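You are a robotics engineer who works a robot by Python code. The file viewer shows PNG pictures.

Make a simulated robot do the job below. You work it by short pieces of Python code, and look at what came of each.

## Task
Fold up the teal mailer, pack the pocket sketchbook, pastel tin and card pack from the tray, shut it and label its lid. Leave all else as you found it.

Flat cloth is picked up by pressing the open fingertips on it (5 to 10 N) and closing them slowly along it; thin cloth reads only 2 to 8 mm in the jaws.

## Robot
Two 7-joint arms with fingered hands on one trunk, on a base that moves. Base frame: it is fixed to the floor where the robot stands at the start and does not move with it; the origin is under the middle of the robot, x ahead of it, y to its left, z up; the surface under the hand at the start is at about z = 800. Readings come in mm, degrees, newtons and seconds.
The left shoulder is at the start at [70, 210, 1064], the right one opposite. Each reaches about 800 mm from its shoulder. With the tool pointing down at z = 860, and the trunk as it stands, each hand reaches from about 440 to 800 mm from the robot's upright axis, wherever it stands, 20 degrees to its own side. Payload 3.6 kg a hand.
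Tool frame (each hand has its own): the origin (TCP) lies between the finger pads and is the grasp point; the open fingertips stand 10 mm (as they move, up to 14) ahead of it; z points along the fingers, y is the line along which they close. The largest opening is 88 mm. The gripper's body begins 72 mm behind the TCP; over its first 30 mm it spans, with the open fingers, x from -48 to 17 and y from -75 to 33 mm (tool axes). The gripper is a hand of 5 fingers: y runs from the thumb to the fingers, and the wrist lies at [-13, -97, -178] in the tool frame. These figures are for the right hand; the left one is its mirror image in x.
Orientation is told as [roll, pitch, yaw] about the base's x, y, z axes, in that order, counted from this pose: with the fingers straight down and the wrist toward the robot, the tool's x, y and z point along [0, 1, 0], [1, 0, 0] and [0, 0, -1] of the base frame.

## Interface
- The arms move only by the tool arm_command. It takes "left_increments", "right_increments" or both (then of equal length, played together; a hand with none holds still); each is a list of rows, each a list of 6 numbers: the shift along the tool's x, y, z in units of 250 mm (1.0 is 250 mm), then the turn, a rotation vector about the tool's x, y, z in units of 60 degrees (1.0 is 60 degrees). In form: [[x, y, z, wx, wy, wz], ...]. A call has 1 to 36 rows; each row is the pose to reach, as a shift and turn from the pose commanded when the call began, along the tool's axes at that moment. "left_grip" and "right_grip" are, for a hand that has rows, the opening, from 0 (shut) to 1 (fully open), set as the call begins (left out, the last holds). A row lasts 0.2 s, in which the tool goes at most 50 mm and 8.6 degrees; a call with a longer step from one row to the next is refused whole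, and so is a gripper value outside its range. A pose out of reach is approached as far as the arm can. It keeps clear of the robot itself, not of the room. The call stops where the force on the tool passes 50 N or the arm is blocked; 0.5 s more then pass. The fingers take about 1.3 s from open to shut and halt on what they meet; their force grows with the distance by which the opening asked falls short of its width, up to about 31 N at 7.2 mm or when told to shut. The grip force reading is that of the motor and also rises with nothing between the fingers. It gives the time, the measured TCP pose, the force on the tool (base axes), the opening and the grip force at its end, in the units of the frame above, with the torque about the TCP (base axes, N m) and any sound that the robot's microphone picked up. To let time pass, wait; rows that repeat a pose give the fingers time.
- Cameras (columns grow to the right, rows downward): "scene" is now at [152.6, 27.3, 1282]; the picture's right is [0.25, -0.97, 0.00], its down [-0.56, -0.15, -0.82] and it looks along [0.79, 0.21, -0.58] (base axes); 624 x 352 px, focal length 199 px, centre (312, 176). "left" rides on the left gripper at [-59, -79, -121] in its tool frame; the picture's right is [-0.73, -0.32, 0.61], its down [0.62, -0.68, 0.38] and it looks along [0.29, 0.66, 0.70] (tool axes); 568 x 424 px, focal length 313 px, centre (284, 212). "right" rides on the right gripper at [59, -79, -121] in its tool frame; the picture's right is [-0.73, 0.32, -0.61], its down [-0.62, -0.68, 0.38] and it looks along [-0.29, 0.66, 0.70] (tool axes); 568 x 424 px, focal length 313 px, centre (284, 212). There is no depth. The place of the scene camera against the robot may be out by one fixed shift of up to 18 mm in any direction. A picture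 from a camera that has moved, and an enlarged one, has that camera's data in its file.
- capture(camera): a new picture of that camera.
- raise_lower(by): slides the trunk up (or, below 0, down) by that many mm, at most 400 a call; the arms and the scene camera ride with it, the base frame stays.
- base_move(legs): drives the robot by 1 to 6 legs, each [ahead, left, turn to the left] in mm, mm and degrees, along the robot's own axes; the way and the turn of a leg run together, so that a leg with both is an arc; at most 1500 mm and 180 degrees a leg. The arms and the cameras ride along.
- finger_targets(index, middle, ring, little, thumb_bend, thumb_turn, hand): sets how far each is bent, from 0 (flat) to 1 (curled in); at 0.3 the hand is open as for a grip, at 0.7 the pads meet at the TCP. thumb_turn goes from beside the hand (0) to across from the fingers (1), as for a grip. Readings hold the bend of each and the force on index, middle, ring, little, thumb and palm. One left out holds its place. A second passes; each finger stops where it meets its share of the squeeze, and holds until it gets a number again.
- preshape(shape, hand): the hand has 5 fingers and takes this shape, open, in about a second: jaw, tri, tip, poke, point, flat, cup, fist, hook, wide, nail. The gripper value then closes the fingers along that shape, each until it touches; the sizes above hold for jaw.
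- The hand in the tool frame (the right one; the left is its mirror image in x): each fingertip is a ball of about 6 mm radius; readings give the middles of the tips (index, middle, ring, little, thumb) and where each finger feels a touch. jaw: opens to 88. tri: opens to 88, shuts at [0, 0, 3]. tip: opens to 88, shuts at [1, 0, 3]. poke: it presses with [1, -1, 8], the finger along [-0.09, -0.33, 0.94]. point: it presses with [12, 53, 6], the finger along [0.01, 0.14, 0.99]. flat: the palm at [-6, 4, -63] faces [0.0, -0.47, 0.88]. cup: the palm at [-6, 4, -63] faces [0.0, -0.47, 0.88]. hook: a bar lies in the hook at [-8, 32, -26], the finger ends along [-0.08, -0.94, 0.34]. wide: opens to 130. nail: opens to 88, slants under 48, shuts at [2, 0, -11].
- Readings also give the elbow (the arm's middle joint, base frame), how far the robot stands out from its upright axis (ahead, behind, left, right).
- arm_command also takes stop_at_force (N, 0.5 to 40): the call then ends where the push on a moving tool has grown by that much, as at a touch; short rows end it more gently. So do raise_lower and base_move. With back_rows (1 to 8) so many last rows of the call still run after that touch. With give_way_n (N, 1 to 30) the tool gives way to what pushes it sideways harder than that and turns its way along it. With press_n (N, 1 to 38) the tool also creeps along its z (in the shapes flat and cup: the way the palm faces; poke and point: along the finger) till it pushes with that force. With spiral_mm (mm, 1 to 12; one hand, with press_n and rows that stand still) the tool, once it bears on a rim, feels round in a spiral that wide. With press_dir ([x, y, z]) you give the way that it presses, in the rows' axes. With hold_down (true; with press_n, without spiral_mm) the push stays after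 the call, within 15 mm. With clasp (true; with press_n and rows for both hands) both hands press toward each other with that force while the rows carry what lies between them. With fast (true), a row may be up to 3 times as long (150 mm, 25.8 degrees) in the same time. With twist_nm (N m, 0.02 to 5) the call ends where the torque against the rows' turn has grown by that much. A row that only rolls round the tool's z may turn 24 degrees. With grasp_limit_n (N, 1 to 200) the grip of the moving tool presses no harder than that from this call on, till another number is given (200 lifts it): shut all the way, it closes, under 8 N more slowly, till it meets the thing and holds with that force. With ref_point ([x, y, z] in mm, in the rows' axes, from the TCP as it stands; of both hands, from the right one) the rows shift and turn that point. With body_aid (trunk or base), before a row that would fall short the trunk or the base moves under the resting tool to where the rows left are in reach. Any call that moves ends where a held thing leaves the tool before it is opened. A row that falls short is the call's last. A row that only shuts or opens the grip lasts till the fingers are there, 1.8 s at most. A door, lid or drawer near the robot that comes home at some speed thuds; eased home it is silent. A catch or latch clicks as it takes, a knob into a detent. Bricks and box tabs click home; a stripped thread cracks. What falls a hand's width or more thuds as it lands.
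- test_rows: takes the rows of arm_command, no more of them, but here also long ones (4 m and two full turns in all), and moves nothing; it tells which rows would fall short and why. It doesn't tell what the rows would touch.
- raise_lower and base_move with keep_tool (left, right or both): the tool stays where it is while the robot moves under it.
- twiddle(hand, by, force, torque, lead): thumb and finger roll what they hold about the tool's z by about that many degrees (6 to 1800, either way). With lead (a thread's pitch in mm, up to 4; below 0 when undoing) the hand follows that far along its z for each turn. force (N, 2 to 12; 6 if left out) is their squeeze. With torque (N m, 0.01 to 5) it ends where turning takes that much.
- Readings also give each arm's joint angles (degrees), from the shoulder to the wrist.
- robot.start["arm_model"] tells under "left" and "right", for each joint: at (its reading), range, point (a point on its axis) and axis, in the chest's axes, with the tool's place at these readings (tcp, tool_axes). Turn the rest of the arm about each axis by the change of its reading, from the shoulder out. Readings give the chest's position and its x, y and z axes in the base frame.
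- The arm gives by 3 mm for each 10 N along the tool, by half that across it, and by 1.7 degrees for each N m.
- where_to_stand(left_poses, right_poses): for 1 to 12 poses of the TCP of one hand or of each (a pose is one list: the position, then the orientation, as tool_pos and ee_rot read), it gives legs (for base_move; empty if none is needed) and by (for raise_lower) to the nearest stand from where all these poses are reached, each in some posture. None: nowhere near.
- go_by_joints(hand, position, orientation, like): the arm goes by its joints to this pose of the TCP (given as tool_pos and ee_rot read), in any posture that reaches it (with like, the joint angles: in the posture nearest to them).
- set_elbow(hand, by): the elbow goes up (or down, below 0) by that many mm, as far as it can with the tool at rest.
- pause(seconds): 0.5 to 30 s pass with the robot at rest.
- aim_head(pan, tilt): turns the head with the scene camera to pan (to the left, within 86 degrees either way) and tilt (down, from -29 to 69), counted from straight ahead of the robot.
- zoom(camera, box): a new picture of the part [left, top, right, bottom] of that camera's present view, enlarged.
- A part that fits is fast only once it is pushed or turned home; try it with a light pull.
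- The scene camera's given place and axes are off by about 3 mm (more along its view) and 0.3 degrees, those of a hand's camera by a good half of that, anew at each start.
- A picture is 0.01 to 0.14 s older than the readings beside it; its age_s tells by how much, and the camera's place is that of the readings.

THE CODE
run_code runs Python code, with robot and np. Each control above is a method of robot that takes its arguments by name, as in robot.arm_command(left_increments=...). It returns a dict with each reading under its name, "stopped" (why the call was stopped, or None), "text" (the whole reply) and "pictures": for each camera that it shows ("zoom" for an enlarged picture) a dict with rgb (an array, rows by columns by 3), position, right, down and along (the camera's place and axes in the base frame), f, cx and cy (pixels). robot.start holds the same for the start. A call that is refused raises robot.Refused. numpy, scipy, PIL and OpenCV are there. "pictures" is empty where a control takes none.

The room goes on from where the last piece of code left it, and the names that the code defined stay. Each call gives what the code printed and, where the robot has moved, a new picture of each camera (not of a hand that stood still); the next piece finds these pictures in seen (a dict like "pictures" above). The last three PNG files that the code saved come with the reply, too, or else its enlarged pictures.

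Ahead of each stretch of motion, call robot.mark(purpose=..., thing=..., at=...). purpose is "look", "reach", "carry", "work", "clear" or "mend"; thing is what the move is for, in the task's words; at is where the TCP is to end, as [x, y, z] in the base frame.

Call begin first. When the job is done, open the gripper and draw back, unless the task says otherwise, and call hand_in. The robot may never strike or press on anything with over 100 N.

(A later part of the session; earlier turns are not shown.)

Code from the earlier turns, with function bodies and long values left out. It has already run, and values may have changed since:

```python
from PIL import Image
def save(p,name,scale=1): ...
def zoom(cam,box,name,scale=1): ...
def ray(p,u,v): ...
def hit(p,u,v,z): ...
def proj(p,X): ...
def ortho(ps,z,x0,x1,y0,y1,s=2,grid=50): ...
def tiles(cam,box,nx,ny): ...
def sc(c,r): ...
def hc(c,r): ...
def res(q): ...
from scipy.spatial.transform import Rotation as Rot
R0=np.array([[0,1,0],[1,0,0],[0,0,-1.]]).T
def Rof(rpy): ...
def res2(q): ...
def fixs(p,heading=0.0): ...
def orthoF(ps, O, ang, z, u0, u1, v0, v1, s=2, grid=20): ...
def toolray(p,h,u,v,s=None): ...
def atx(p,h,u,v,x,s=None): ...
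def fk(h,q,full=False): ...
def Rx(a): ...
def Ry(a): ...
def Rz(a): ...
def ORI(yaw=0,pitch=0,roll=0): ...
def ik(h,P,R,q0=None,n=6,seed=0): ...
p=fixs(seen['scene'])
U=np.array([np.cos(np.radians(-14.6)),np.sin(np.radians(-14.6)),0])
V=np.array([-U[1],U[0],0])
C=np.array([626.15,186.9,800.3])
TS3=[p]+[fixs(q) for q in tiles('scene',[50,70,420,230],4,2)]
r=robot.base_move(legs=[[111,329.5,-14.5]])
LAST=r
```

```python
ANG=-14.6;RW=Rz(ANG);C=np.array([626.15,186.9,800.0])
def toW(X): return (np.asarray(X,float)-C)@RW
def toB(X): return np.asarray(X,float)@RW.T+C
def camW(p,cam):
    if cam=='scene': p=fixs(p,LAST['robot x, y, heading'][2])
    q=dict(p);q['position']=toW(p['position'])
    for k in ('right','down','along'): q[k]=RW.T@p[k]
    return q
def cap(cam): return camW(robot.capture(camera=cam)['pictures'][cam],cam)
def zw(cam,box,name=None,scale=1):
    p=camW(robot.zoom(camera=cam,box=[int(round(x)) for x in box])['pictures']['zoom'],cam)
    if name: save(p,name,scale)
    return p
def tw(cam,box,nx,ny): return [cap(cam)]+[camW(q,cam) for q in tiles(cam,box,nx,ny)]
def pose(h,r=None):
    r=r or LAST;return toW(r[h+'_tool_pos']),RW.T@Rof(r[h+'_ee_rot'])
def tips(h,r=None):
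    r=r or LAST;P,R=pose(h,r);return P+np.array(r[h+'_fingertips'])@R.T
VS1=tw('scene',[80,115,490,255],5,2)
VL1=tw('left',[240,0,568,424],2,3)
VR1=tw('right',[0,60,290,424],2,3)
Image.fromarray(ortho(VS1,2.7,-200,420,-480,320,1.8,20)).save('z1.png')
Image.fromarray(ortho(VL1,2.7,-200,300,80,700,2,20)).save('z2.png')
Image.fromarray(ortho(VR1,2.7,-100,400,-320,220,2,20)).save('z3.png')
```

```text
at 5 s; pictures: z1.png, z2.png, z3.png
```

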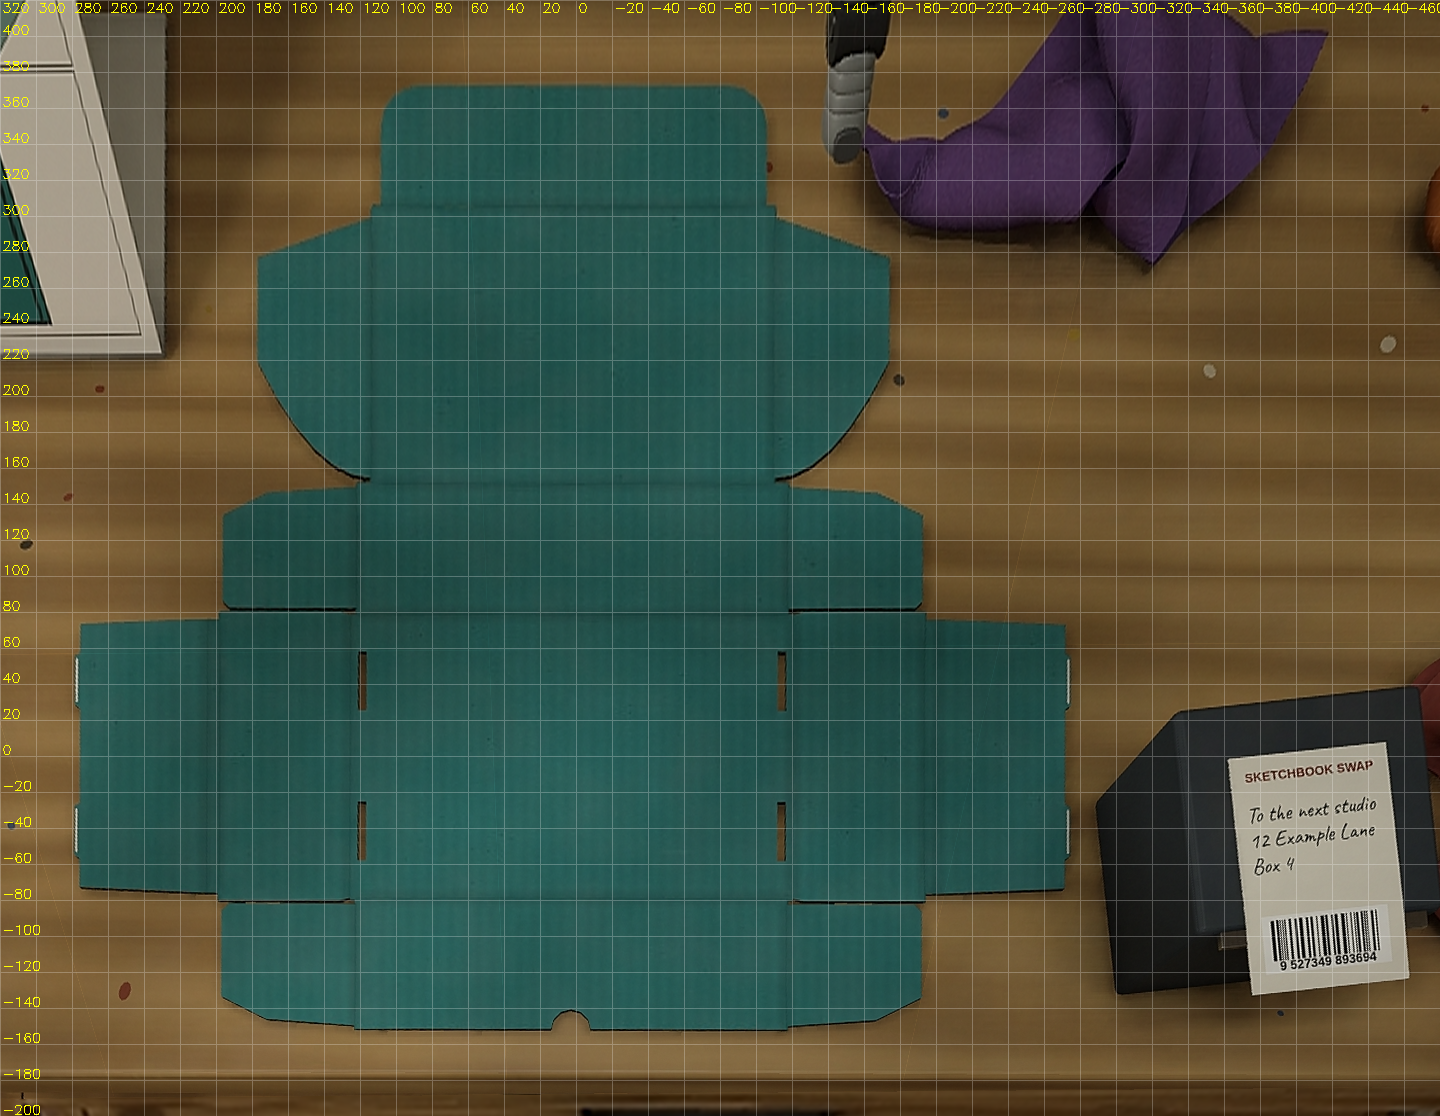

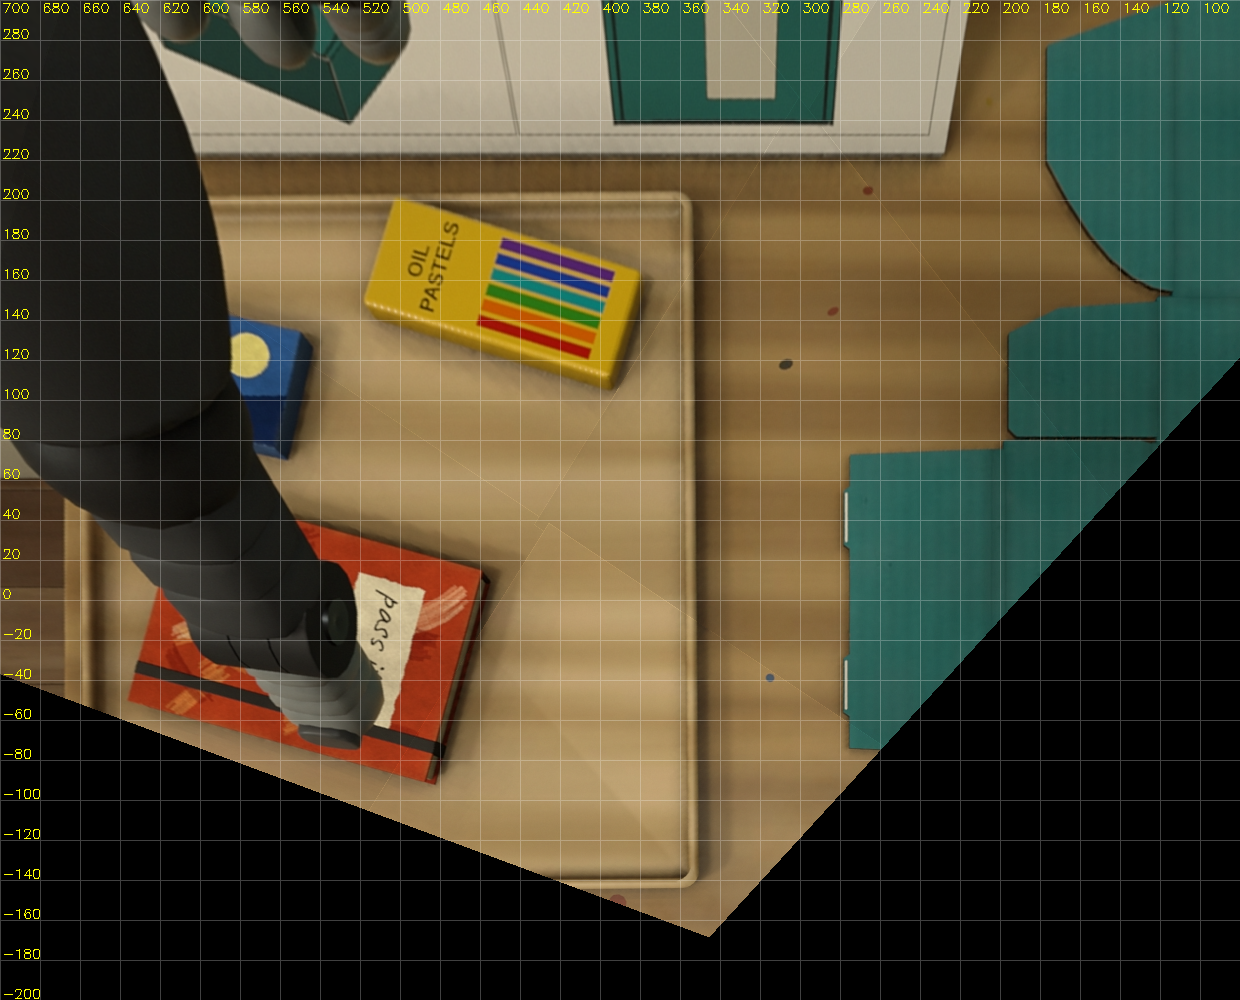

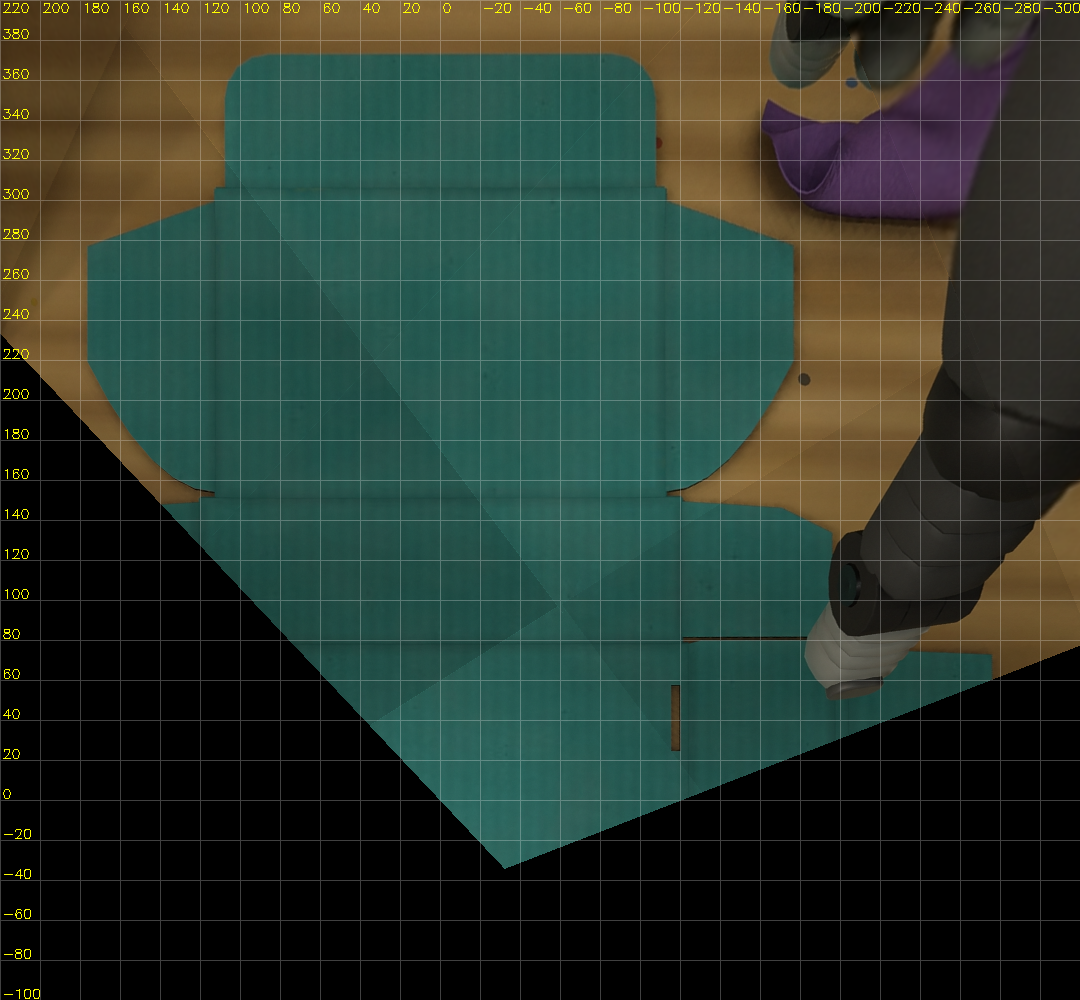

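```python
from scipy.spatial.transform import Slerp
def dense(keys,blend=0.0,n=40):
    Ps=[];Rs=[]
    for (P0,Ra),(P1,Rb) in zip(keys[:-1],keys[1:]):
        sl=Slerp([0,1],Rot.from_matrix([Ra,Rb]))
        L=np.linalg.norm(np.array(P1)-P0);A=np.degrees(Rot.from_matrix(Ra.T@Rb).magnitude())
        m=max(2,int(np.ceil(max(L/2,A/0.5))))
        for t in np.linspace(0,1,m,endpoint=False):
            Ps.append(np.array(P0)*(1-t)+np.array(P1)*t);Rs.append(sl(t).as_quat())
    Ps.append(np.array(keys[-1][0],float));Rs.append(Rot.from_matrix(keys[-1][1]).as_quat())
    Ps=np.array(Ps);Q=np.array(Rs)
    for i in range(1,len(Q)):
        if Q[i]@Q[i-1]<0: Q[i]*=-1
    k=int(blend/2)
    if k>0:
        def sm(X):
            Y=X.copy();N=len(X)
            for i in range(N):
                w=min(k,i,N-1-i);Y[i]=X[i-w:i+w+1].mean(0)
            return Y
        Ps=sm(Ps);Q=sm(Q);Q/=np.linalg.norm(Q,axis=1)[:,None]
    return Ps,Q
def plan(h,keys,step=35,astep=7,blend=0,n=None,ease=True,start=None):
    keys=[start or pose(h)]+[(np.array(P,float),R) for P,R in keys]
    Ps,Q=dense(keys,blend);Rr=Rot.from_quat(Q)
    d=np.maximum(np.linalg.norm(np.diff(Ps,axis=0),axis=1)/step,np.degrees((Rr[:-1].inv()*Rr[1:]).magnitude())/astep)+1e-9
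    s=np.r_[0,np.cumsum(d)]
    if ease:
        N=n or int(np.ceil(s[-1]))+1
        w=np.ones(N)
        if N>=3: w[0]=0.55;w[-1]=0.45
    else:
        N=n or max(1,int(np.ceil(s[-1])));w=np.ones(N)
    t=np.cumsum(w)/w.sum()*s[-1];t=np.minimum(t,s[-1])
    sl=Slerp(s,Rr)
    return [(np.array([np.interp(x,s,Ps[:,j]) for j in range(3)]),sl(x).as_matrix()) for x in t]
def rows(h,poses,start=None):
    P0,Ra=start or pose(h);out=[];prev=np.zeros(3)
    for P,R in poses:
        w=Rot.from_matrix(Ra.T@R).as_rotvec(degrees=True);a=np.linalg.norm(w)
        if a>90:
            w2=w/a*(a-360)
            if np.linalg.norm(w2-prev)<np.linalg.norm(w-prev): w=w2
        prev=w
        out.append([float(x) for x in np.r_[Ra.T@(P-P0)/250,w/60]])
    return out
def ypr(R):
    e=Rot.from_matrix(R@R0.T).as_euler('xyz',degrees=True);return np.array([e[2],-e[1],e[0]]).round(1)
STD={'stopped','text','clock','pictures'}
def rep(r=None,hs=('left','right')):
    r=r or LAST
    print('t',r['clock'],'stopped:',r['stopped'])
    for h in hs:
        P,R=pose(h,r)
        print(' ',h,'P',P.round(1),'ypr',ypr(R),'F',(RW.T@np.array(r[h+'_wrist_force'])).round(1),'gap',r[h+'_finger_gap'],'ff',r[h+'_finger forces'],'q',np.round(r[h+'_joint angles']).astype(int))
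    known=set(robot.start.keys())|{'left_wrist_torque','right_wrist_torque'}
    for ln in r['text'].split('\n'):
        if ln.split(':')[0] not in known and ln.strip(): print('   >',ln)
def pad(L,R_):
    n=max(len(L),len(R_));return L+[L[-1]]*(n-len(L)),R_+[R_[-1]]*(n-len(R_))
def mkargs(left,right):
    if left and right: left,right=pad(list(left),list(right))
    a={}
    if left: a['left_increments']=rows('left',left)
    if right: a['right_increments']=rows('right',right)
    return a
def go(left=None,right=None,quiet=False,**kw):
    global LAST
    a=mkargs(left,right)
    LAST=robot.arm_command(**a,**kw)
    if not quiet: rep(hs=[h for h,x in (('left',left),('right',right)) if x])
    return LAST
def test(left=None,right=None):
    t=robot.test_rows(**mkargs(left,right));print('TEST',t['text']);return t
def mark(p,thing,PW): robot.mark(purpose=p,thing=thing,at=[float(x) for x in toB(PW).round(0)])
def shape(h,s):
    global LAST
    LAST=robot.preshape(shape=s,hand=h);return LAST
RLh=ORI(-30,0);RRf=ORI(15,15)
pl=plan('left',[([0,110,110],RLh),([5,55,45],RLh),([5,55,22],RLh)],blend=40,step=40)
pr=plan('right',[([-100,-72,130],ORI(12,12)),([-136,-64,35],RRf)],blend=40,step=40,n=len(pl))
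print(len(pl));test(pl,pr)
```

```text
13
TEST left hand would fall short: row 11, 12, 13 (row 11: joint 1, 2 at its end (1 is at the shoulder); short by 32.0 mm and 0.0 degrees; another posture of the arm reaches the last pose; with body_aid the robot looks for a place from which the rows are in reach)
right hand would fall short: row 9, 10, 11, 12, 13 (row 9: joint 4, 6 at its end (1 is at the shoulder); short by 9.0 mm and 1.0 degrees; another posture of the arm reaches the last pose; with body_aid the robot looks for a place from which the rows are in reach)
left fingertips at the last pose, as now bent (base frame): [[678.0, 203.0, 820.0], [688.0, 212.0, 819.0], [698.0, 222.0, 822.0], [706.0, 233.0, 838.0], [611.0, 276.0, 821.0]]
right fingertips at the last pose, as now bent (base frame): [[527.0, 165.0, 846.0], [528.0, 151.0, 845.0], [527.0, 137.0, 848.0], [521.0, 124.0, 863.0], [431.0, 159.0, 821.0]]
at 5 s; pictures: scene
```

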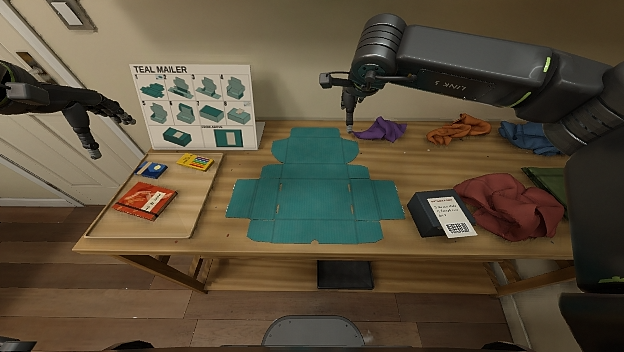

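```python
def chest(r=None):
    r=r or LAST;return toW(r['chest position']),RW.T@np.array(r['chest axes']).T
def ikW(h,P,R,q0,n=1):
    c,A=chest();q,e,el=ik(h,A.T@(np.array(P,float)-c),A.T@R,q0,n);return q,e,(A@el+c).round(0)
def fkW(h,q):
    c,A=chest();P,R,pts=fk(h,q,True);return A@P+c,A@R,pts@A.T+c
qR,e,el=ikW('right',[-130,-66,90],RRf,[20,35,-60,130,10,-60,40]);print(qR,e,el)
qL,e,el=ikW('left',[5,60,90],RLh,[65,39,-94,111,33,-56,58]);print(qL,e,el)
for h,q1 in (('right',qR),('left',qL)):
    q0=np.array(LAST[h+'_joint angles'])
    for t in np.linspace(0,1,7):
        P,R,pts=fkW(h,q0*(1-t)+q1*t);print(h,P.round(0),ypr(R),pts[3].round(0),pts[5].round(0))
for nm,P,R in [('front',[-130,-66,0],RRf),('front end',[-20,-62,65],RRf),('dust',[205,-135,5],ORI(50,15)),('side',[-55,-240,5],ORI(0,15)),('roll',[0,-122,40],ORI(90,0))]:
    print(nm,ikW('right',P,R,qR))
```

```text
[-19. -12. -23. 144. -15. -77.  -9.] 14.5 [-495. -134.   74.]
[ 82.  40. -99. 113.  48. -56.  57.] 0.0 [-175.  387.  326.]
right [ 67. -77. 262.] [0.4 0.1 0. ] [-155. -354.  415.] [-30. -90. 439.]
right [-78. 117. 234.] [ 21.1 -21.7  49. ] [-136. -317.  324.] [-73. -34. 369.]
right [-182.  188.  347.] [ 56.5 -34.1 115.4] [-154. -279.  228.] [-124.   -6.  329.]
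right [-144.  139.  452.] [  89.5  -16.  -177.8] [-209. -241.  144.] [-165.   -3.  308.]
right [-42.  40. 411.] [  91.    18.9 -125.5] [-293. -204.   84.] [-193.  -24.  292.]
right [-16. -33. 246.] [ 53.8  38.4 -58.9] [-393. -169.   60.] [-216.  -60.  266.]
right [-119.  -57.   85.] [15.3 14.7 -0.7] [-494. -134.   74.] [-250. -104.  233.]
left [-64. 388. 306.] [0.3 0.  0.1] [-401.  518.  365.] [-161.  400.  484.]
left [-41. 370. 250.] [ 2.7 -1.  -7.7] [-385.  514.  322.] [-136.  402.  426.]
left [-14. 319. 201.] [  0.9  -2.  -13.3] [-353.  501.  287.] [-106.  371.  374.]
left [  7. 245. 164.] [ -4.3  -2.2 -16. ] [-309.  480.  268.] [-78. 313. 335.]
left [ 16. 165. 138.] [-11.8  -1.5 -14.8] [-260.  453.  268.] [-63. 241. 309.]
left [ 13. 100. 114.] [-20.5  -0.6  -9.3] [-213.  422.  288.] [-62. 171. 288.]
left [ 7. 65. 88.] [-29.1  -0.4   0.3] [-176.  388.  326.] [-70. 122. 266.]
front (array([-19.,  16., -31., 134., -15., -62.,  22.]), 0.0, array([-493., -277.,   72.]))
front end (array([  6.,   9., -26., 126.,  -2., -76.,  15.]), 0.0, array([-366., -245.,   63.]))
dust (array([ 53.,  11., -21.,  35.,  68., -54., -64.]), 0.0, array([-163., -254.,  202.]))
side (array([-15.,  31.,  -8., 128.,   5., -58.,  29.]), 0.0, array([-461., -365.,  101.]))
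roll (array([ 59.,  45., -72.,  92.,  97., -61., -54.]), 0.0, array([-212., -403.,  249.]))
at 5 s; pictures: none, as the robot has not moved
```

```python
for yaw,pit,v in [(15,15,-66),(15,5,-90),(25,8,-90),(35,8,-90),(25,15,-95)]:
    print(yaw,pit,v)
    for P in ([-130,v,0],[-130,v,55],[-100,v,60],[-30,v,65]):
        print('    ',P,ikW('right',P,ORI(yaw,pit),[20,35,-60,130,10,-60,40]))
```

```text
15 15 -66
     [-130, -66, 0] (array([ -9.,  28., -41., 134., -17., -66.,  38.]), 0.0, array([-445., -334.,   83.]))
     [-130, -66, 55] (array([-16.,  10., -29., 143., -13., -73.,  14.]), 0.0, array([-483., -249.,   65.]))
     [-100, -66, 60] (array([  2.,  26., -40., 139.,  -7., -79.,  35.]), 0.0, array([-391., -325.,   80.]))
     [-30, -66, 65] (array([ 49.,  43., -78., 128.,   8., -73.,  71.]), 0.0, array([-234., -398.,  209.]))
15 5 -90
     [-130, -90, 0] (array([  5.,  38., -48., 135.,  -1., -77.,  47.]), 0.0, array([-379., -379.,  111.]))
     [-130, -90, 55] (array([  76.,   47., -113.,  143.,   14.,  -80.,   95.]), 0.0, array([-201., -413.,  295.]))
     [-100, -90, 60] (array([  78.,   47., -111.,  138.,   19.,  -75.,   92.]), 0.0, array([-199., -413.,  306.]))
     [-30, -90, 65] (array([ 72.,  47., -97., 126.,  26., -68.,  79.]), 0.0, array([-201., -411.,  289.]))
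25 8 -90
     [-130, -90, 0] (array([ 19.,  50., -64., 135.,   3., -65.,  54.]), 0.0, array([-337., -426.,  163.]))
     [-130, -90, 55] (array([ 51.,  55., -89., 143.,  10., -71.,  71.]), 0.0, array([-266., -443.,  237.]))
     [-100, -90, 60] (array([ 52.,  54., -84., 139.,  16., -68.,  67.]), 0.0, array([-259., -440.,  240.]))
     [-30, -90, 65] (array([ 52.,  50., -75., 126.,  25., -63.,  57.]), 0.0, array([-244., -424.,  233.]))
35 8 -90
     [-130, -90, 0] (array([ 21.,  53., -64., 134.,  11., -56.,  45.]), 0.0, array([-335., -439.,  178.]))
     [-130, -90, 55] (array([ 33.,  57., -68., 142.,  18., -63.,  49.]), 0.0, array([-307., -450.,  209.]))
     [-100, -90, 60] (array([ 40.,  56., -70., 137.,  23., -61.,  49.]), 0.0, array([-287., -447.,  221.]))
     [-30, -90, 65] (array([ 47.,  51., -68., 124.,  34., -56.,  40.]), 0.0, array([-257., -429.,  225.]))
25 15 -95
     [-130, -95, 0] (array([ -2.,  45., -45., 136.,  -4., -56.,  43.]), 0.0, array([-409., -412.,  132.]))
     [-130, -95, 55] (array([ 15.,  53., -57., 144.,   1., -66.,  54.]), 1.0, array([-351., -439.,  171.]))
     [-100, -95, 60] (array([ 27.,  54., -63., 140.,   6., -65.,  57.]), 0.0, array([-318., -442.,  190.]))
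     [-30, -95, 65] (array([ 36.,  50., -62., 128.,  16., -60.,  52.]), 0.0, array([-281., -428.,  197.]))
at 5 s; pictures: none, as the robot has not moved
```

```python
def rpyB(R): return [float(x) for x in Rot.from_matrix(RW@R@R0.T).as_euler('xyz',degrees=True)]
def gbj(h,P,R,like):
    global LAST
    LAST=robot.go_by_joints(hand=h,position=[float(x) for x in toB(P)],orientation=rpyB(R),like=[float(x) for x in like]);rep(hs=[h]);return LAST
RRf=ORI(22,8)
qR,e,el=ikW('right',[-65,-88,115],RRf,[52,54,-84,139,16,-68,67]);print(qR,e,el)
mark('reach','front wall of the teal mailer',[-135,-80,5])
gbj('right',[-65,-88,115],RRf,qR)
shape('right','nail')
mark('reach','floor of the teal mailer',[5,55,12])
gbj('left',[5,62,95],RLh,qL)
print(LAST['right_fingertips'],LAST['right_bend'])
```

```text
[  85.   51. -105.  137.   29.  -66.   80.] 0.0 [-208. -429.  337.]
t 9.4 stopped: None
  right P [-65.6 -87.4 115.1] ypr [21.9  8.1 -0.2] F [-0.7  1.2  0.2] gap 87.9 ff [0.0, 0.0, 0.1, 0.1, 0.0, 0.1] q [  84   52 -104  138   28  -67   80]
t 13.9 stopped: None
  left P [ 5.1 62.1 95.2] ypr [-29.7  -0.    0. ] F [-0.5  0.4 -0.2] gap 87.7 ff [0.0, 0.1, 0.1, 0.0, 0.0, 0.1] q [ 81  40 -97 114  48 -57  56]
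[[0.0, 47.6, 2.2], [-7.1, -3.0, -40.4], [-21.5, -6.0, -46.1], [-31.6, -6.5, -51.8], [-0.3, -49.9, 0.7]] [0.31, 0.93, 0.95, 0.96, 0.3, 0.97]
at 14 s; pictures: scene, right, left
```

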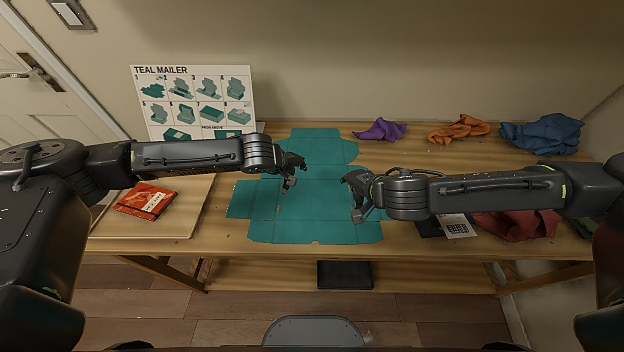

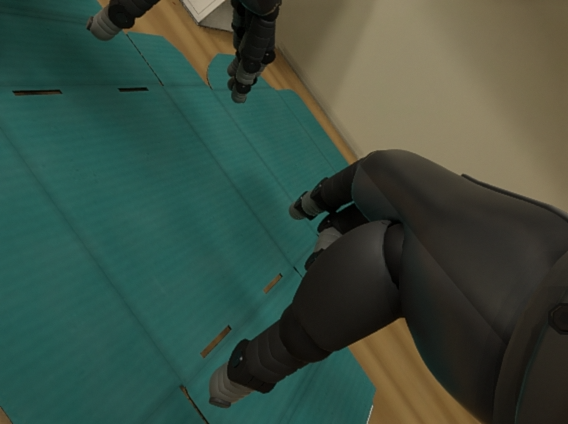

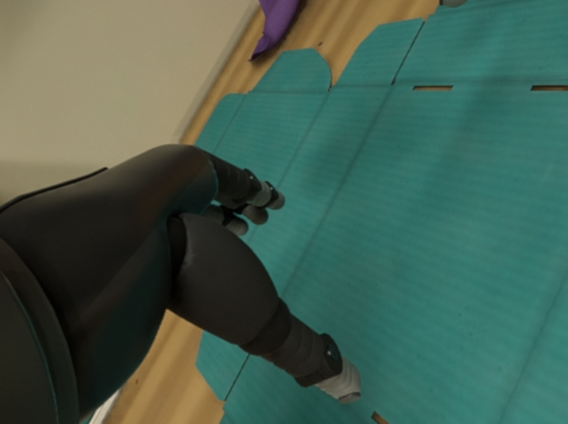

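```python
pr=plan('right',[([-110,-82,55],RRf),([-138,-80,22],RRf)],blend=30,step=25)
pl=plan('left',[([5,55,22],RLh)],n=len(pr))
test(pl,pr)
mark('reach','front wall of the teal mailer',[-138,-80,22])
go(pl,pr,left_grip=0.06,right_grip=0.4)
print(LAST['right_fingertips'],LAST['right_bend'],tips('right').round(1));print(LAST['left_fingertips'],tips('left').round(1))
a=zw('right',[200,200,400,380],'z1.png',1.5)
def around(cam,X,w,name,scale=1.5):
    p=cap(cam);u,v=proj(p,X);H,W=p['rgb'].shape[:2];h=w*H/W
    u=np.clip(u,w/2,W-w/2);v=np.clip(v,h/2,H-h/2)
    return zw(cam,[u-w/2,v-h/2,u+w/2,v+h/2],name,scale)
b=around('scene',tips('right')[4],70,'z2.png')
c=around('left',tips('right')[4],140,'z3.png')
```

```text
TEST every row is in reach
left fingertips at the last pose, as now bent (base frame): [[676.0, 201.0, 820.0], [687.0, 210.0, 819.0], [696.0, 220.0, 822.0], [704.0, 230.0, 838.0], [609.0, 274.0, 821.0]]
right fingertips at the last pose, as now bent (base frame): [[520.0, 150.0, 827.0], [465.0, 135.0, 861.0], [463.0, 121.0, 867.0], [463.0, 111.0, 873.0], [424.0, 137.0, 814.0]]
t 15.7 stopped: None
  left P [ 3.8 54.8 21.2] ypr [-30.3  -0.1  -0.3] F [ 0.5 -0.1  0.2] gap 5.3 ff [0.0, 0.0, 0.0, 0.0, 0.0, 0.0] q [  73   37 -100  108   38  -52   59]
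  right P [-137.3  -80.8   23.1] ypr [21.9  7.7  0.2] F [-0.  -0.2  0.7] gap 33.7 ff [0.0, 0.0, 0.0, 0.0, 0.1, 0.1] q [  66   49 -113  140    2  -73   90]
   > left joints allow a turn about the tool's z of: [30.0, -130.0]
   > right joints allow a turn about the tool's z of: [0.0, -70.0]
[[1.2, 22.7, -10.6], [-6.2, -2.9, -39.9], [-21.5, -6.0, -46.1], [-31.6, -6.5, -51.8], [0.2, -24.2, -10.9]] [0.63, 0.93, 0.95, 0.96, 0.43, 1.0] [[-118.2  -71.9   36.6]
 [-142.6  -89.8   62.2]
 [-140.5 -105.4   67.9]
 [-137.9 -115.3   73.5]
 [-161.   -90.2   30.7]]
[[-5.3, 7.9, 3.0], [8.9, 7.4, 2.7], [23.2, 8.7, 0.9], [36.6, 10.1, -9.9], [-0.3, -8.5, 1.9]] [[ 7.9 46.2 18.2]
 [14.6 58.8 18.4]
 [23.  70.5 20.2]
 [31.  81.4 30.9]
 [-3.7 58.8 19.3]]
at 16 s; pictures: scene, right, left, z1.png, z2.png, z3.png
```

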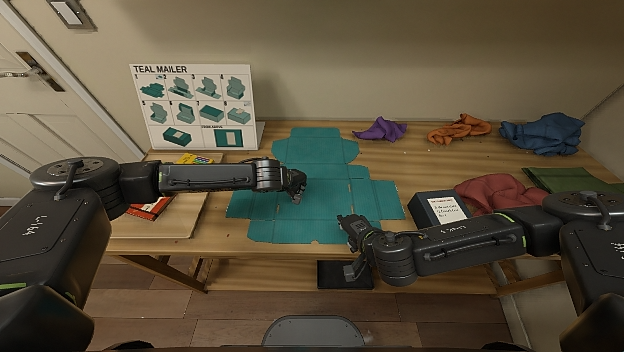

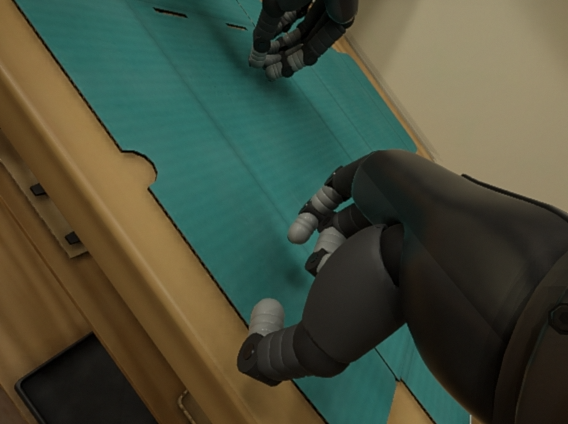

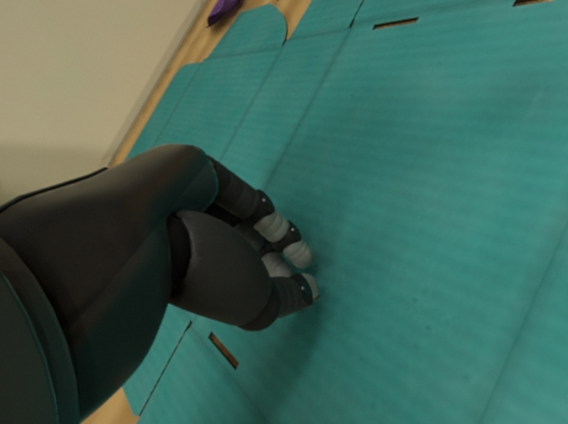

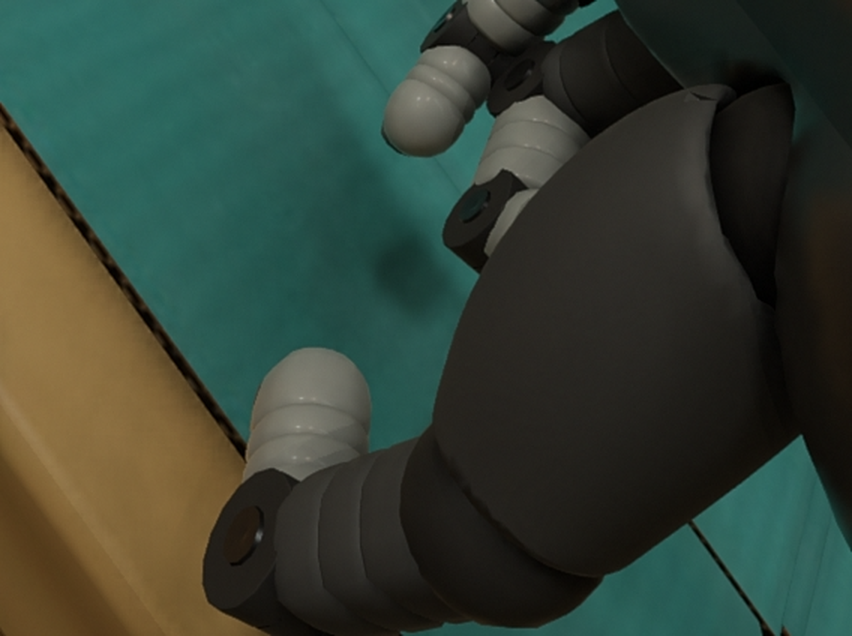

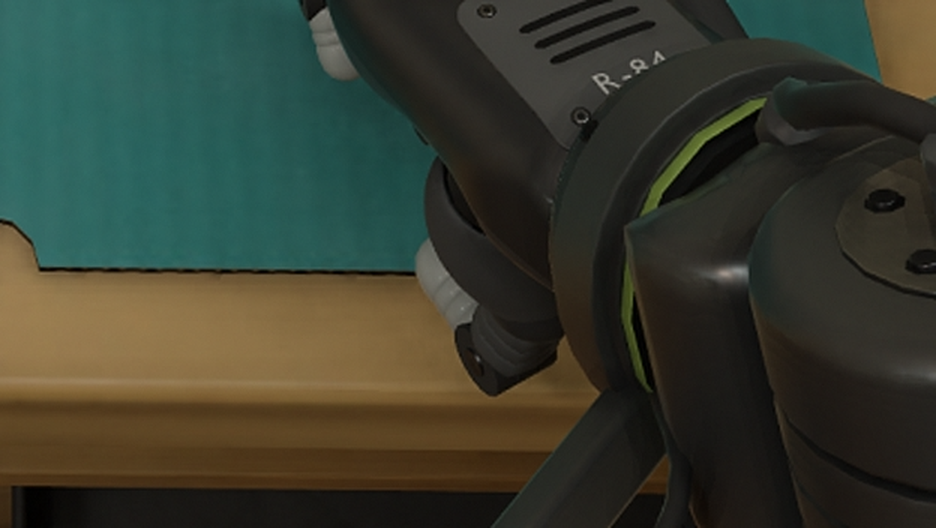

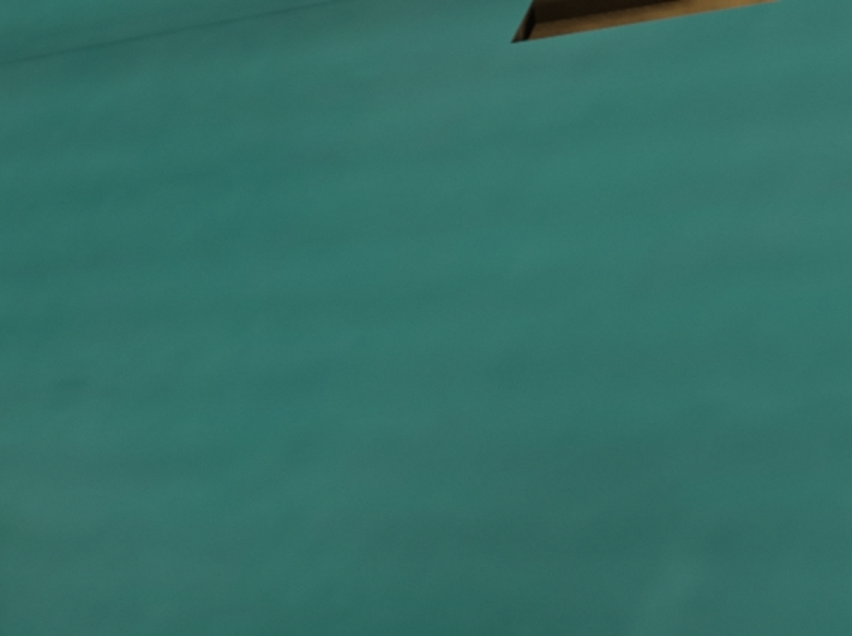

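```python
def atxW(p,h,u,v,x):
    o,d=ray(p,u,v);P,R=pose(h);o=R.T@(o-P);d=R.T@d;return (o+d*(x-o[0])/d[0]).round(1)
print('IP',[atxW(a,'right',243/1.5,535/1.5,x) for x in (6,7,8)],'tip',atxW(a,'right',312/1.5,402/1.5,0),'MCP',atxW(a,'right',500/1.5,510/1.5,0))
print('DIP',atxW(a,'right',440/1.5,20/1.5,7),'tip',atxW(a,'right',425/1.5,115/1.5,1))
e=around('right',[-152,-40,1],50,'z1.png',1.5)
print(proj(e,[[-152,-40,0],[-152,-40,3],[-152,-30,0],[-150,-40,0]])*1.5)
Image.fromarray(ortho(tw('right',[0,0,330,424],2,3),2,-200,60,-200,140,3.5,20)).save('z2.png')
```

```text
IP [array([  6. , -42.9, -16.4]), array([  7. , -43.6, -18.3]), array([  8. , -44.2, -20.3])] tip [  0.  -23.   -8.3] MCP [  0.  -39.9 -46.6]
DIP [  7.   34.9 -14.1] tip [ 1.  22.6 -9.6]
[[410.6988548  333.55983732]
 [457.5224505  289.45747489]
 [210.58950388  53.97754715]
 [462.09165278 305.44838256]]
at 16 s; pictures: z1.png, z2.png
```

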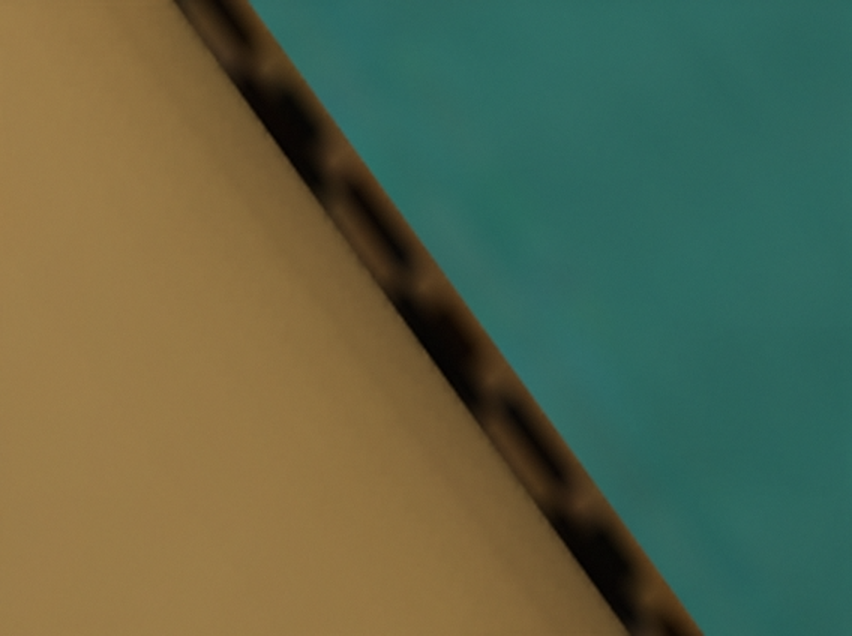

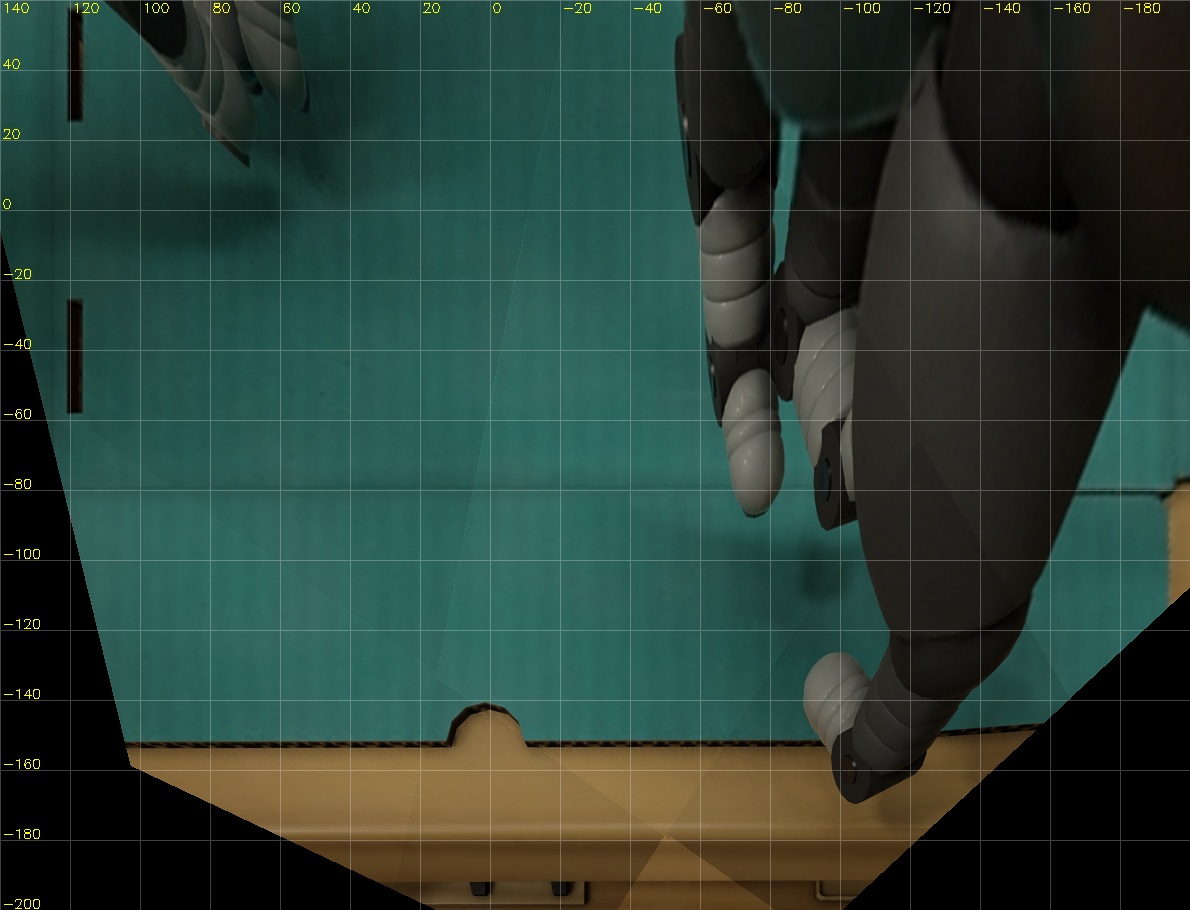

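```python
mark('work','hold the floor of the teal mailer down',[4,55,11])
go(left=[(np.array([4,55,14.0]),RLh)]*4,press_n=12,hold_down=True)
print(tips('left').round(1),LAST['left_fingertips'])
def tipose(h,i,X,R,off=None):
    off=np.array(LAST[h+'_fingertips'][i] if off is None else off,float);return (np.array(X,float)-R@off,R)
TH=np.array([0.2,-24.2,-10.9])
mark('reach','front wall of the teal mailer',tipose('right',4,[-164,-91,8],RRf,TH)[0])
pr=plan('right',[tipose('right',4,[-164,-91,13],RRf,TH),tipose('right',4,[-164,-91,4],RRf,TH)],step=6,ease=False)
go(right=pr,stop_at_force=2)
print(tips('right').round(1),LAST['right_fingertips'])
a=around('right',tips('right')[4],110,'z1.png')
```

```text
t 17.0 stopped: None
  left P [ 5.1 54.8 13. ] ypr [-29.9   0.1   0.4] F [-2.  -1.4 13.6] gap 5.7 ff [3.2, 0.6, 0.1, 0.0, 9.1, 0.0] q [  72   36 -100  107   36  -52   60]
   > left_mean force: [-0.48, 0.93, 13.54]
   > left_still pressing with: 12
   > left_touch: [[-8.0, 8.7, 9.8], [6.3, 7.4, 10.0], -, -, [-2.7, -11.9, 9.6]]
   > right_mean force: [0.08, 0.1, 0.21]
   > left joints allow a turn about the tool's z of: [30.0, -130.0]
[[ 9.3 46.2 10. ]
 [17.4 58.  10.1]
 [24.2 70.5 12.3]
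 [32.1 81.4 23.2]
 [-2.4 58.7 11.1]] [[-5.3, 7.9, 3.0], [8.9, 9.0, 3.0], [23.2, 8.7, 0.9], [36.6, 10.1, -9.9], [-0.3, -8.5, 1.9]]
t 18.9 stopped: stopped in row 5 (right hand): the force on the tool changed by as much as was asked; the commanded pose now lies on the row's line, as far along as the tool got
  right P [-139.9  -82.5   -1. ] ypr [22.   8.2 -0.1] F [-0.1  0.2  1.4] gap 33.9 ff [0.0, 0.0, 0.1, 0.0, 1.9, 0.1] q [  63   48 -115  137   -3  -71   92]
   > left_still pressing with: 12
   > left_touch: [[-8.9, 8.8, 9.9], [5.8, 7.0, 10.5], -, -, [-2.7, -11.6, 9.2]]
   > right_touch: [-, -, -, -, [0.0, -24.7, -4.5]]
   > right joints allow a turn about the tool's z of: [10.0, -70.0]
   > stopped in row 5 (right hand): the force on the tool changed by as much as was asked; the commanded pose now lies on the row's line, as far along as the tool got
[[-120.9  -73.5   12.7]
 [-145.5  -91.4   38.1]
 [-143.4 -107.1   43.8]
 [-140.9 -116.9   49.4]
 [-163.6  -91.9    6.3]] [[1.2, 22.7, -10.6], [-6.2, -2.9, -39.9], [-21.5, -6.0, -46.1], [-31.6, -6.5, -51.8], [0.2, -24.2, -10.9]]
at 19 s; pictures: scene, right, left, z1.png
```

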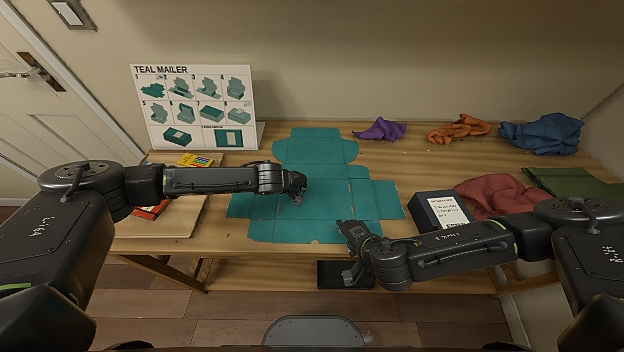

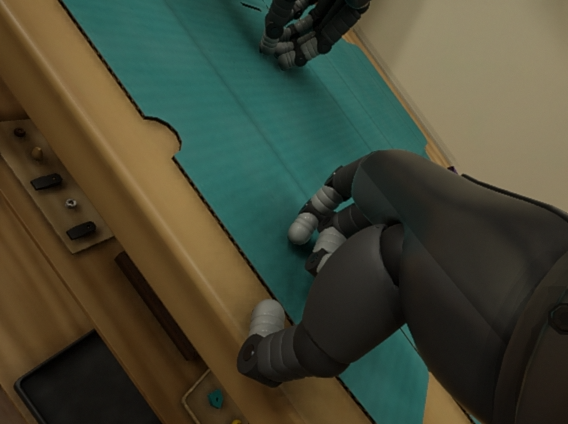

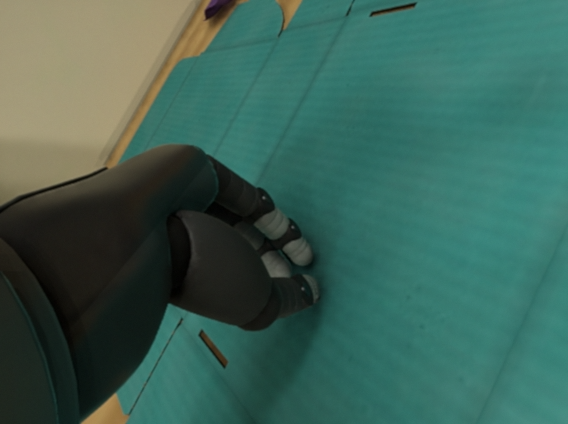

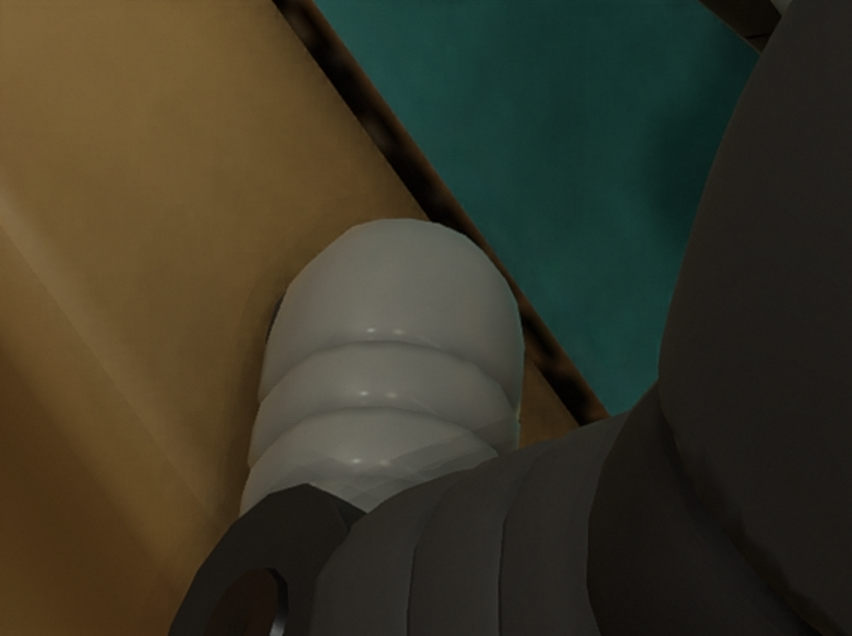

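```python
def touch(h):
    t=LAST.get(h+'_touch');P,R=pose(h)
    if not t: print(h,'no touch');return
    for i,x in enumerate(t[:5] if isinstance(t,(list,tuple)) else []):
        if x is not None and not isinstance(x,str):
            X=P+R@np.array(x,float);print('  touch',h,i,X.round(1),'rel tip',(X-tips(h)[i]).round(1))
print(LAST.get('right_touch'))
mark('work','get under the front wall',tipose('right',4,[-153,-91,6],RRf,TH)[0])
P,R=pose('right')
pr=[(P+np.array([d,0,-0.1]),R) for d in (2,4,6,7.5,9,10.5)]
go(right=pr,stop_at_force=5)
print(tips('right')[4].round(1),LAST['right_fingertips'][4]);touch('right')
a=around('right',tips('right')[4],110,'z1.png')
```

```text
[None, None, None, None, [0.0, -24.7, -4.5]]
t 20.7 stopped: None
  right P [-131.6  -81.8   -0.3] ypr [21.9  8.2  0. ] F [-2.1  0.5  1.8] gap 35.2 ff [0.1, 0.1, 0.0, 0.0, 2.5, 0.1] q [  64   48 -114  136   -2  -70   91]
   > left_still pressing with: 12
   > left_touch: [[-7.8, 9.1, 11.0], [6.2, 7.2, 10.1], -, -, [-3.1, -12.1, 9.7]]
   > right_touch: [-, -, -, -, [-0.9, -20.7, -3.5]]
   > right joints allow a turn about the tool's z of: [10.0, -70.0]
[-156.5  -89.8    7.1] [1.9, -24.8, -11.1]
  touch right 4 [-150.7  -90.5    0.2] rel tip [ 5.8 -0.7 -6.9]
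at 21 s; pictures: scene, right, z1.png
```

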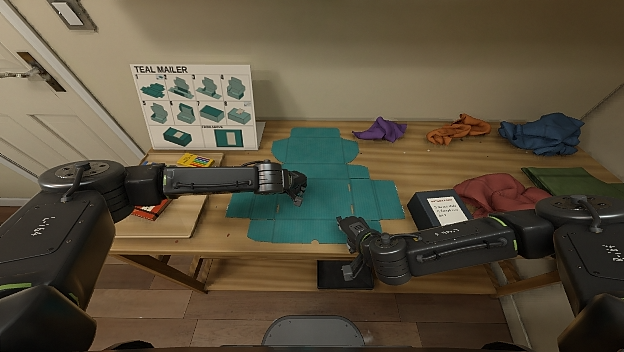

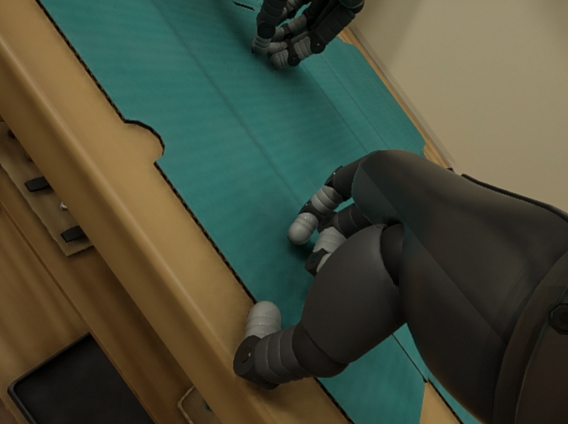

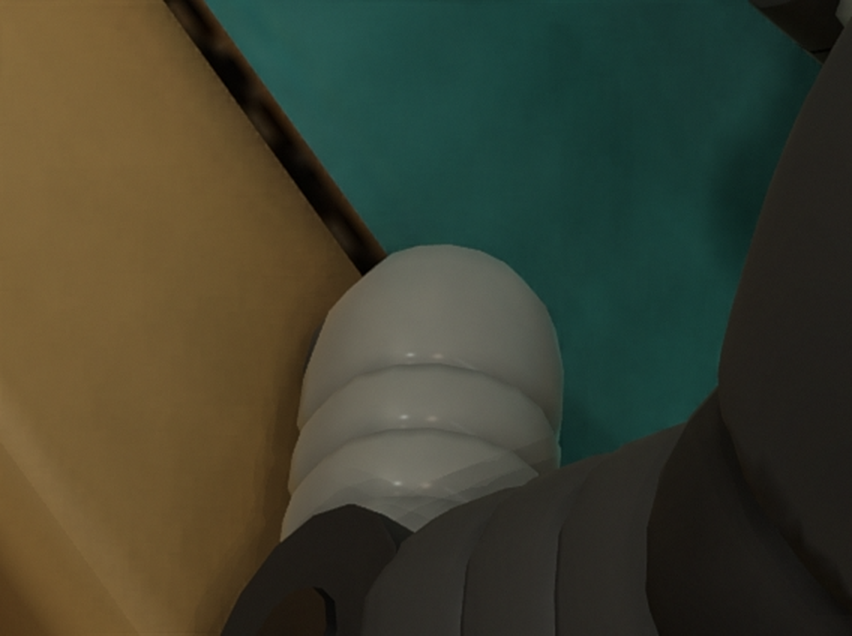

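```python
P0,R=pose('right')
def arcF(phi,r=72.3): return np.array([-79.2-r*np.cos(np.radians(phi)),0,1.3+r*np.sin(np.radians(phi))])
pr=[(P0+arcF(f)-arcF(0),R) for f in (0,2,5,9,14,20,26,32,38,42)]
mark('work','fold up the front wall',pr[-1][0])
go(right=pr,press_n=3,press_dir=[float(x) for x in R.T@np.array([1,0,0.])])
print(tips('right')[4].round(1),LAST['right_fingertips'][4]);touch('right')
a=around('right',tips('right')[4],160,'z1.png')
```

```text
t 23.3 stopped: None
  right P [-108.5  -82.3   48.3] ypr [22.   8.3 -0.2] F [-0.1 -0.2 -0.2] gap 33.9 ff [0.0, 0.1, 0.0, 0.0, 0.0, 0.0] q [  71   50 -109  139   10  -70   86]
   > left_still pressing with: 12
   > left_touch: [[-7.7, 10.0, 9.7], [5.6, 7.0, 9.8], -, -, [-3.0, -13.1, 9.9]]
   > right joints allow a turn about the tool's z of: [10.0, -60.0]
[-132.3  -90.7   55.5] [1.1, -23.9, -10.8]
right no touch
at 23 s; pictures: scene, right, z1.png
```

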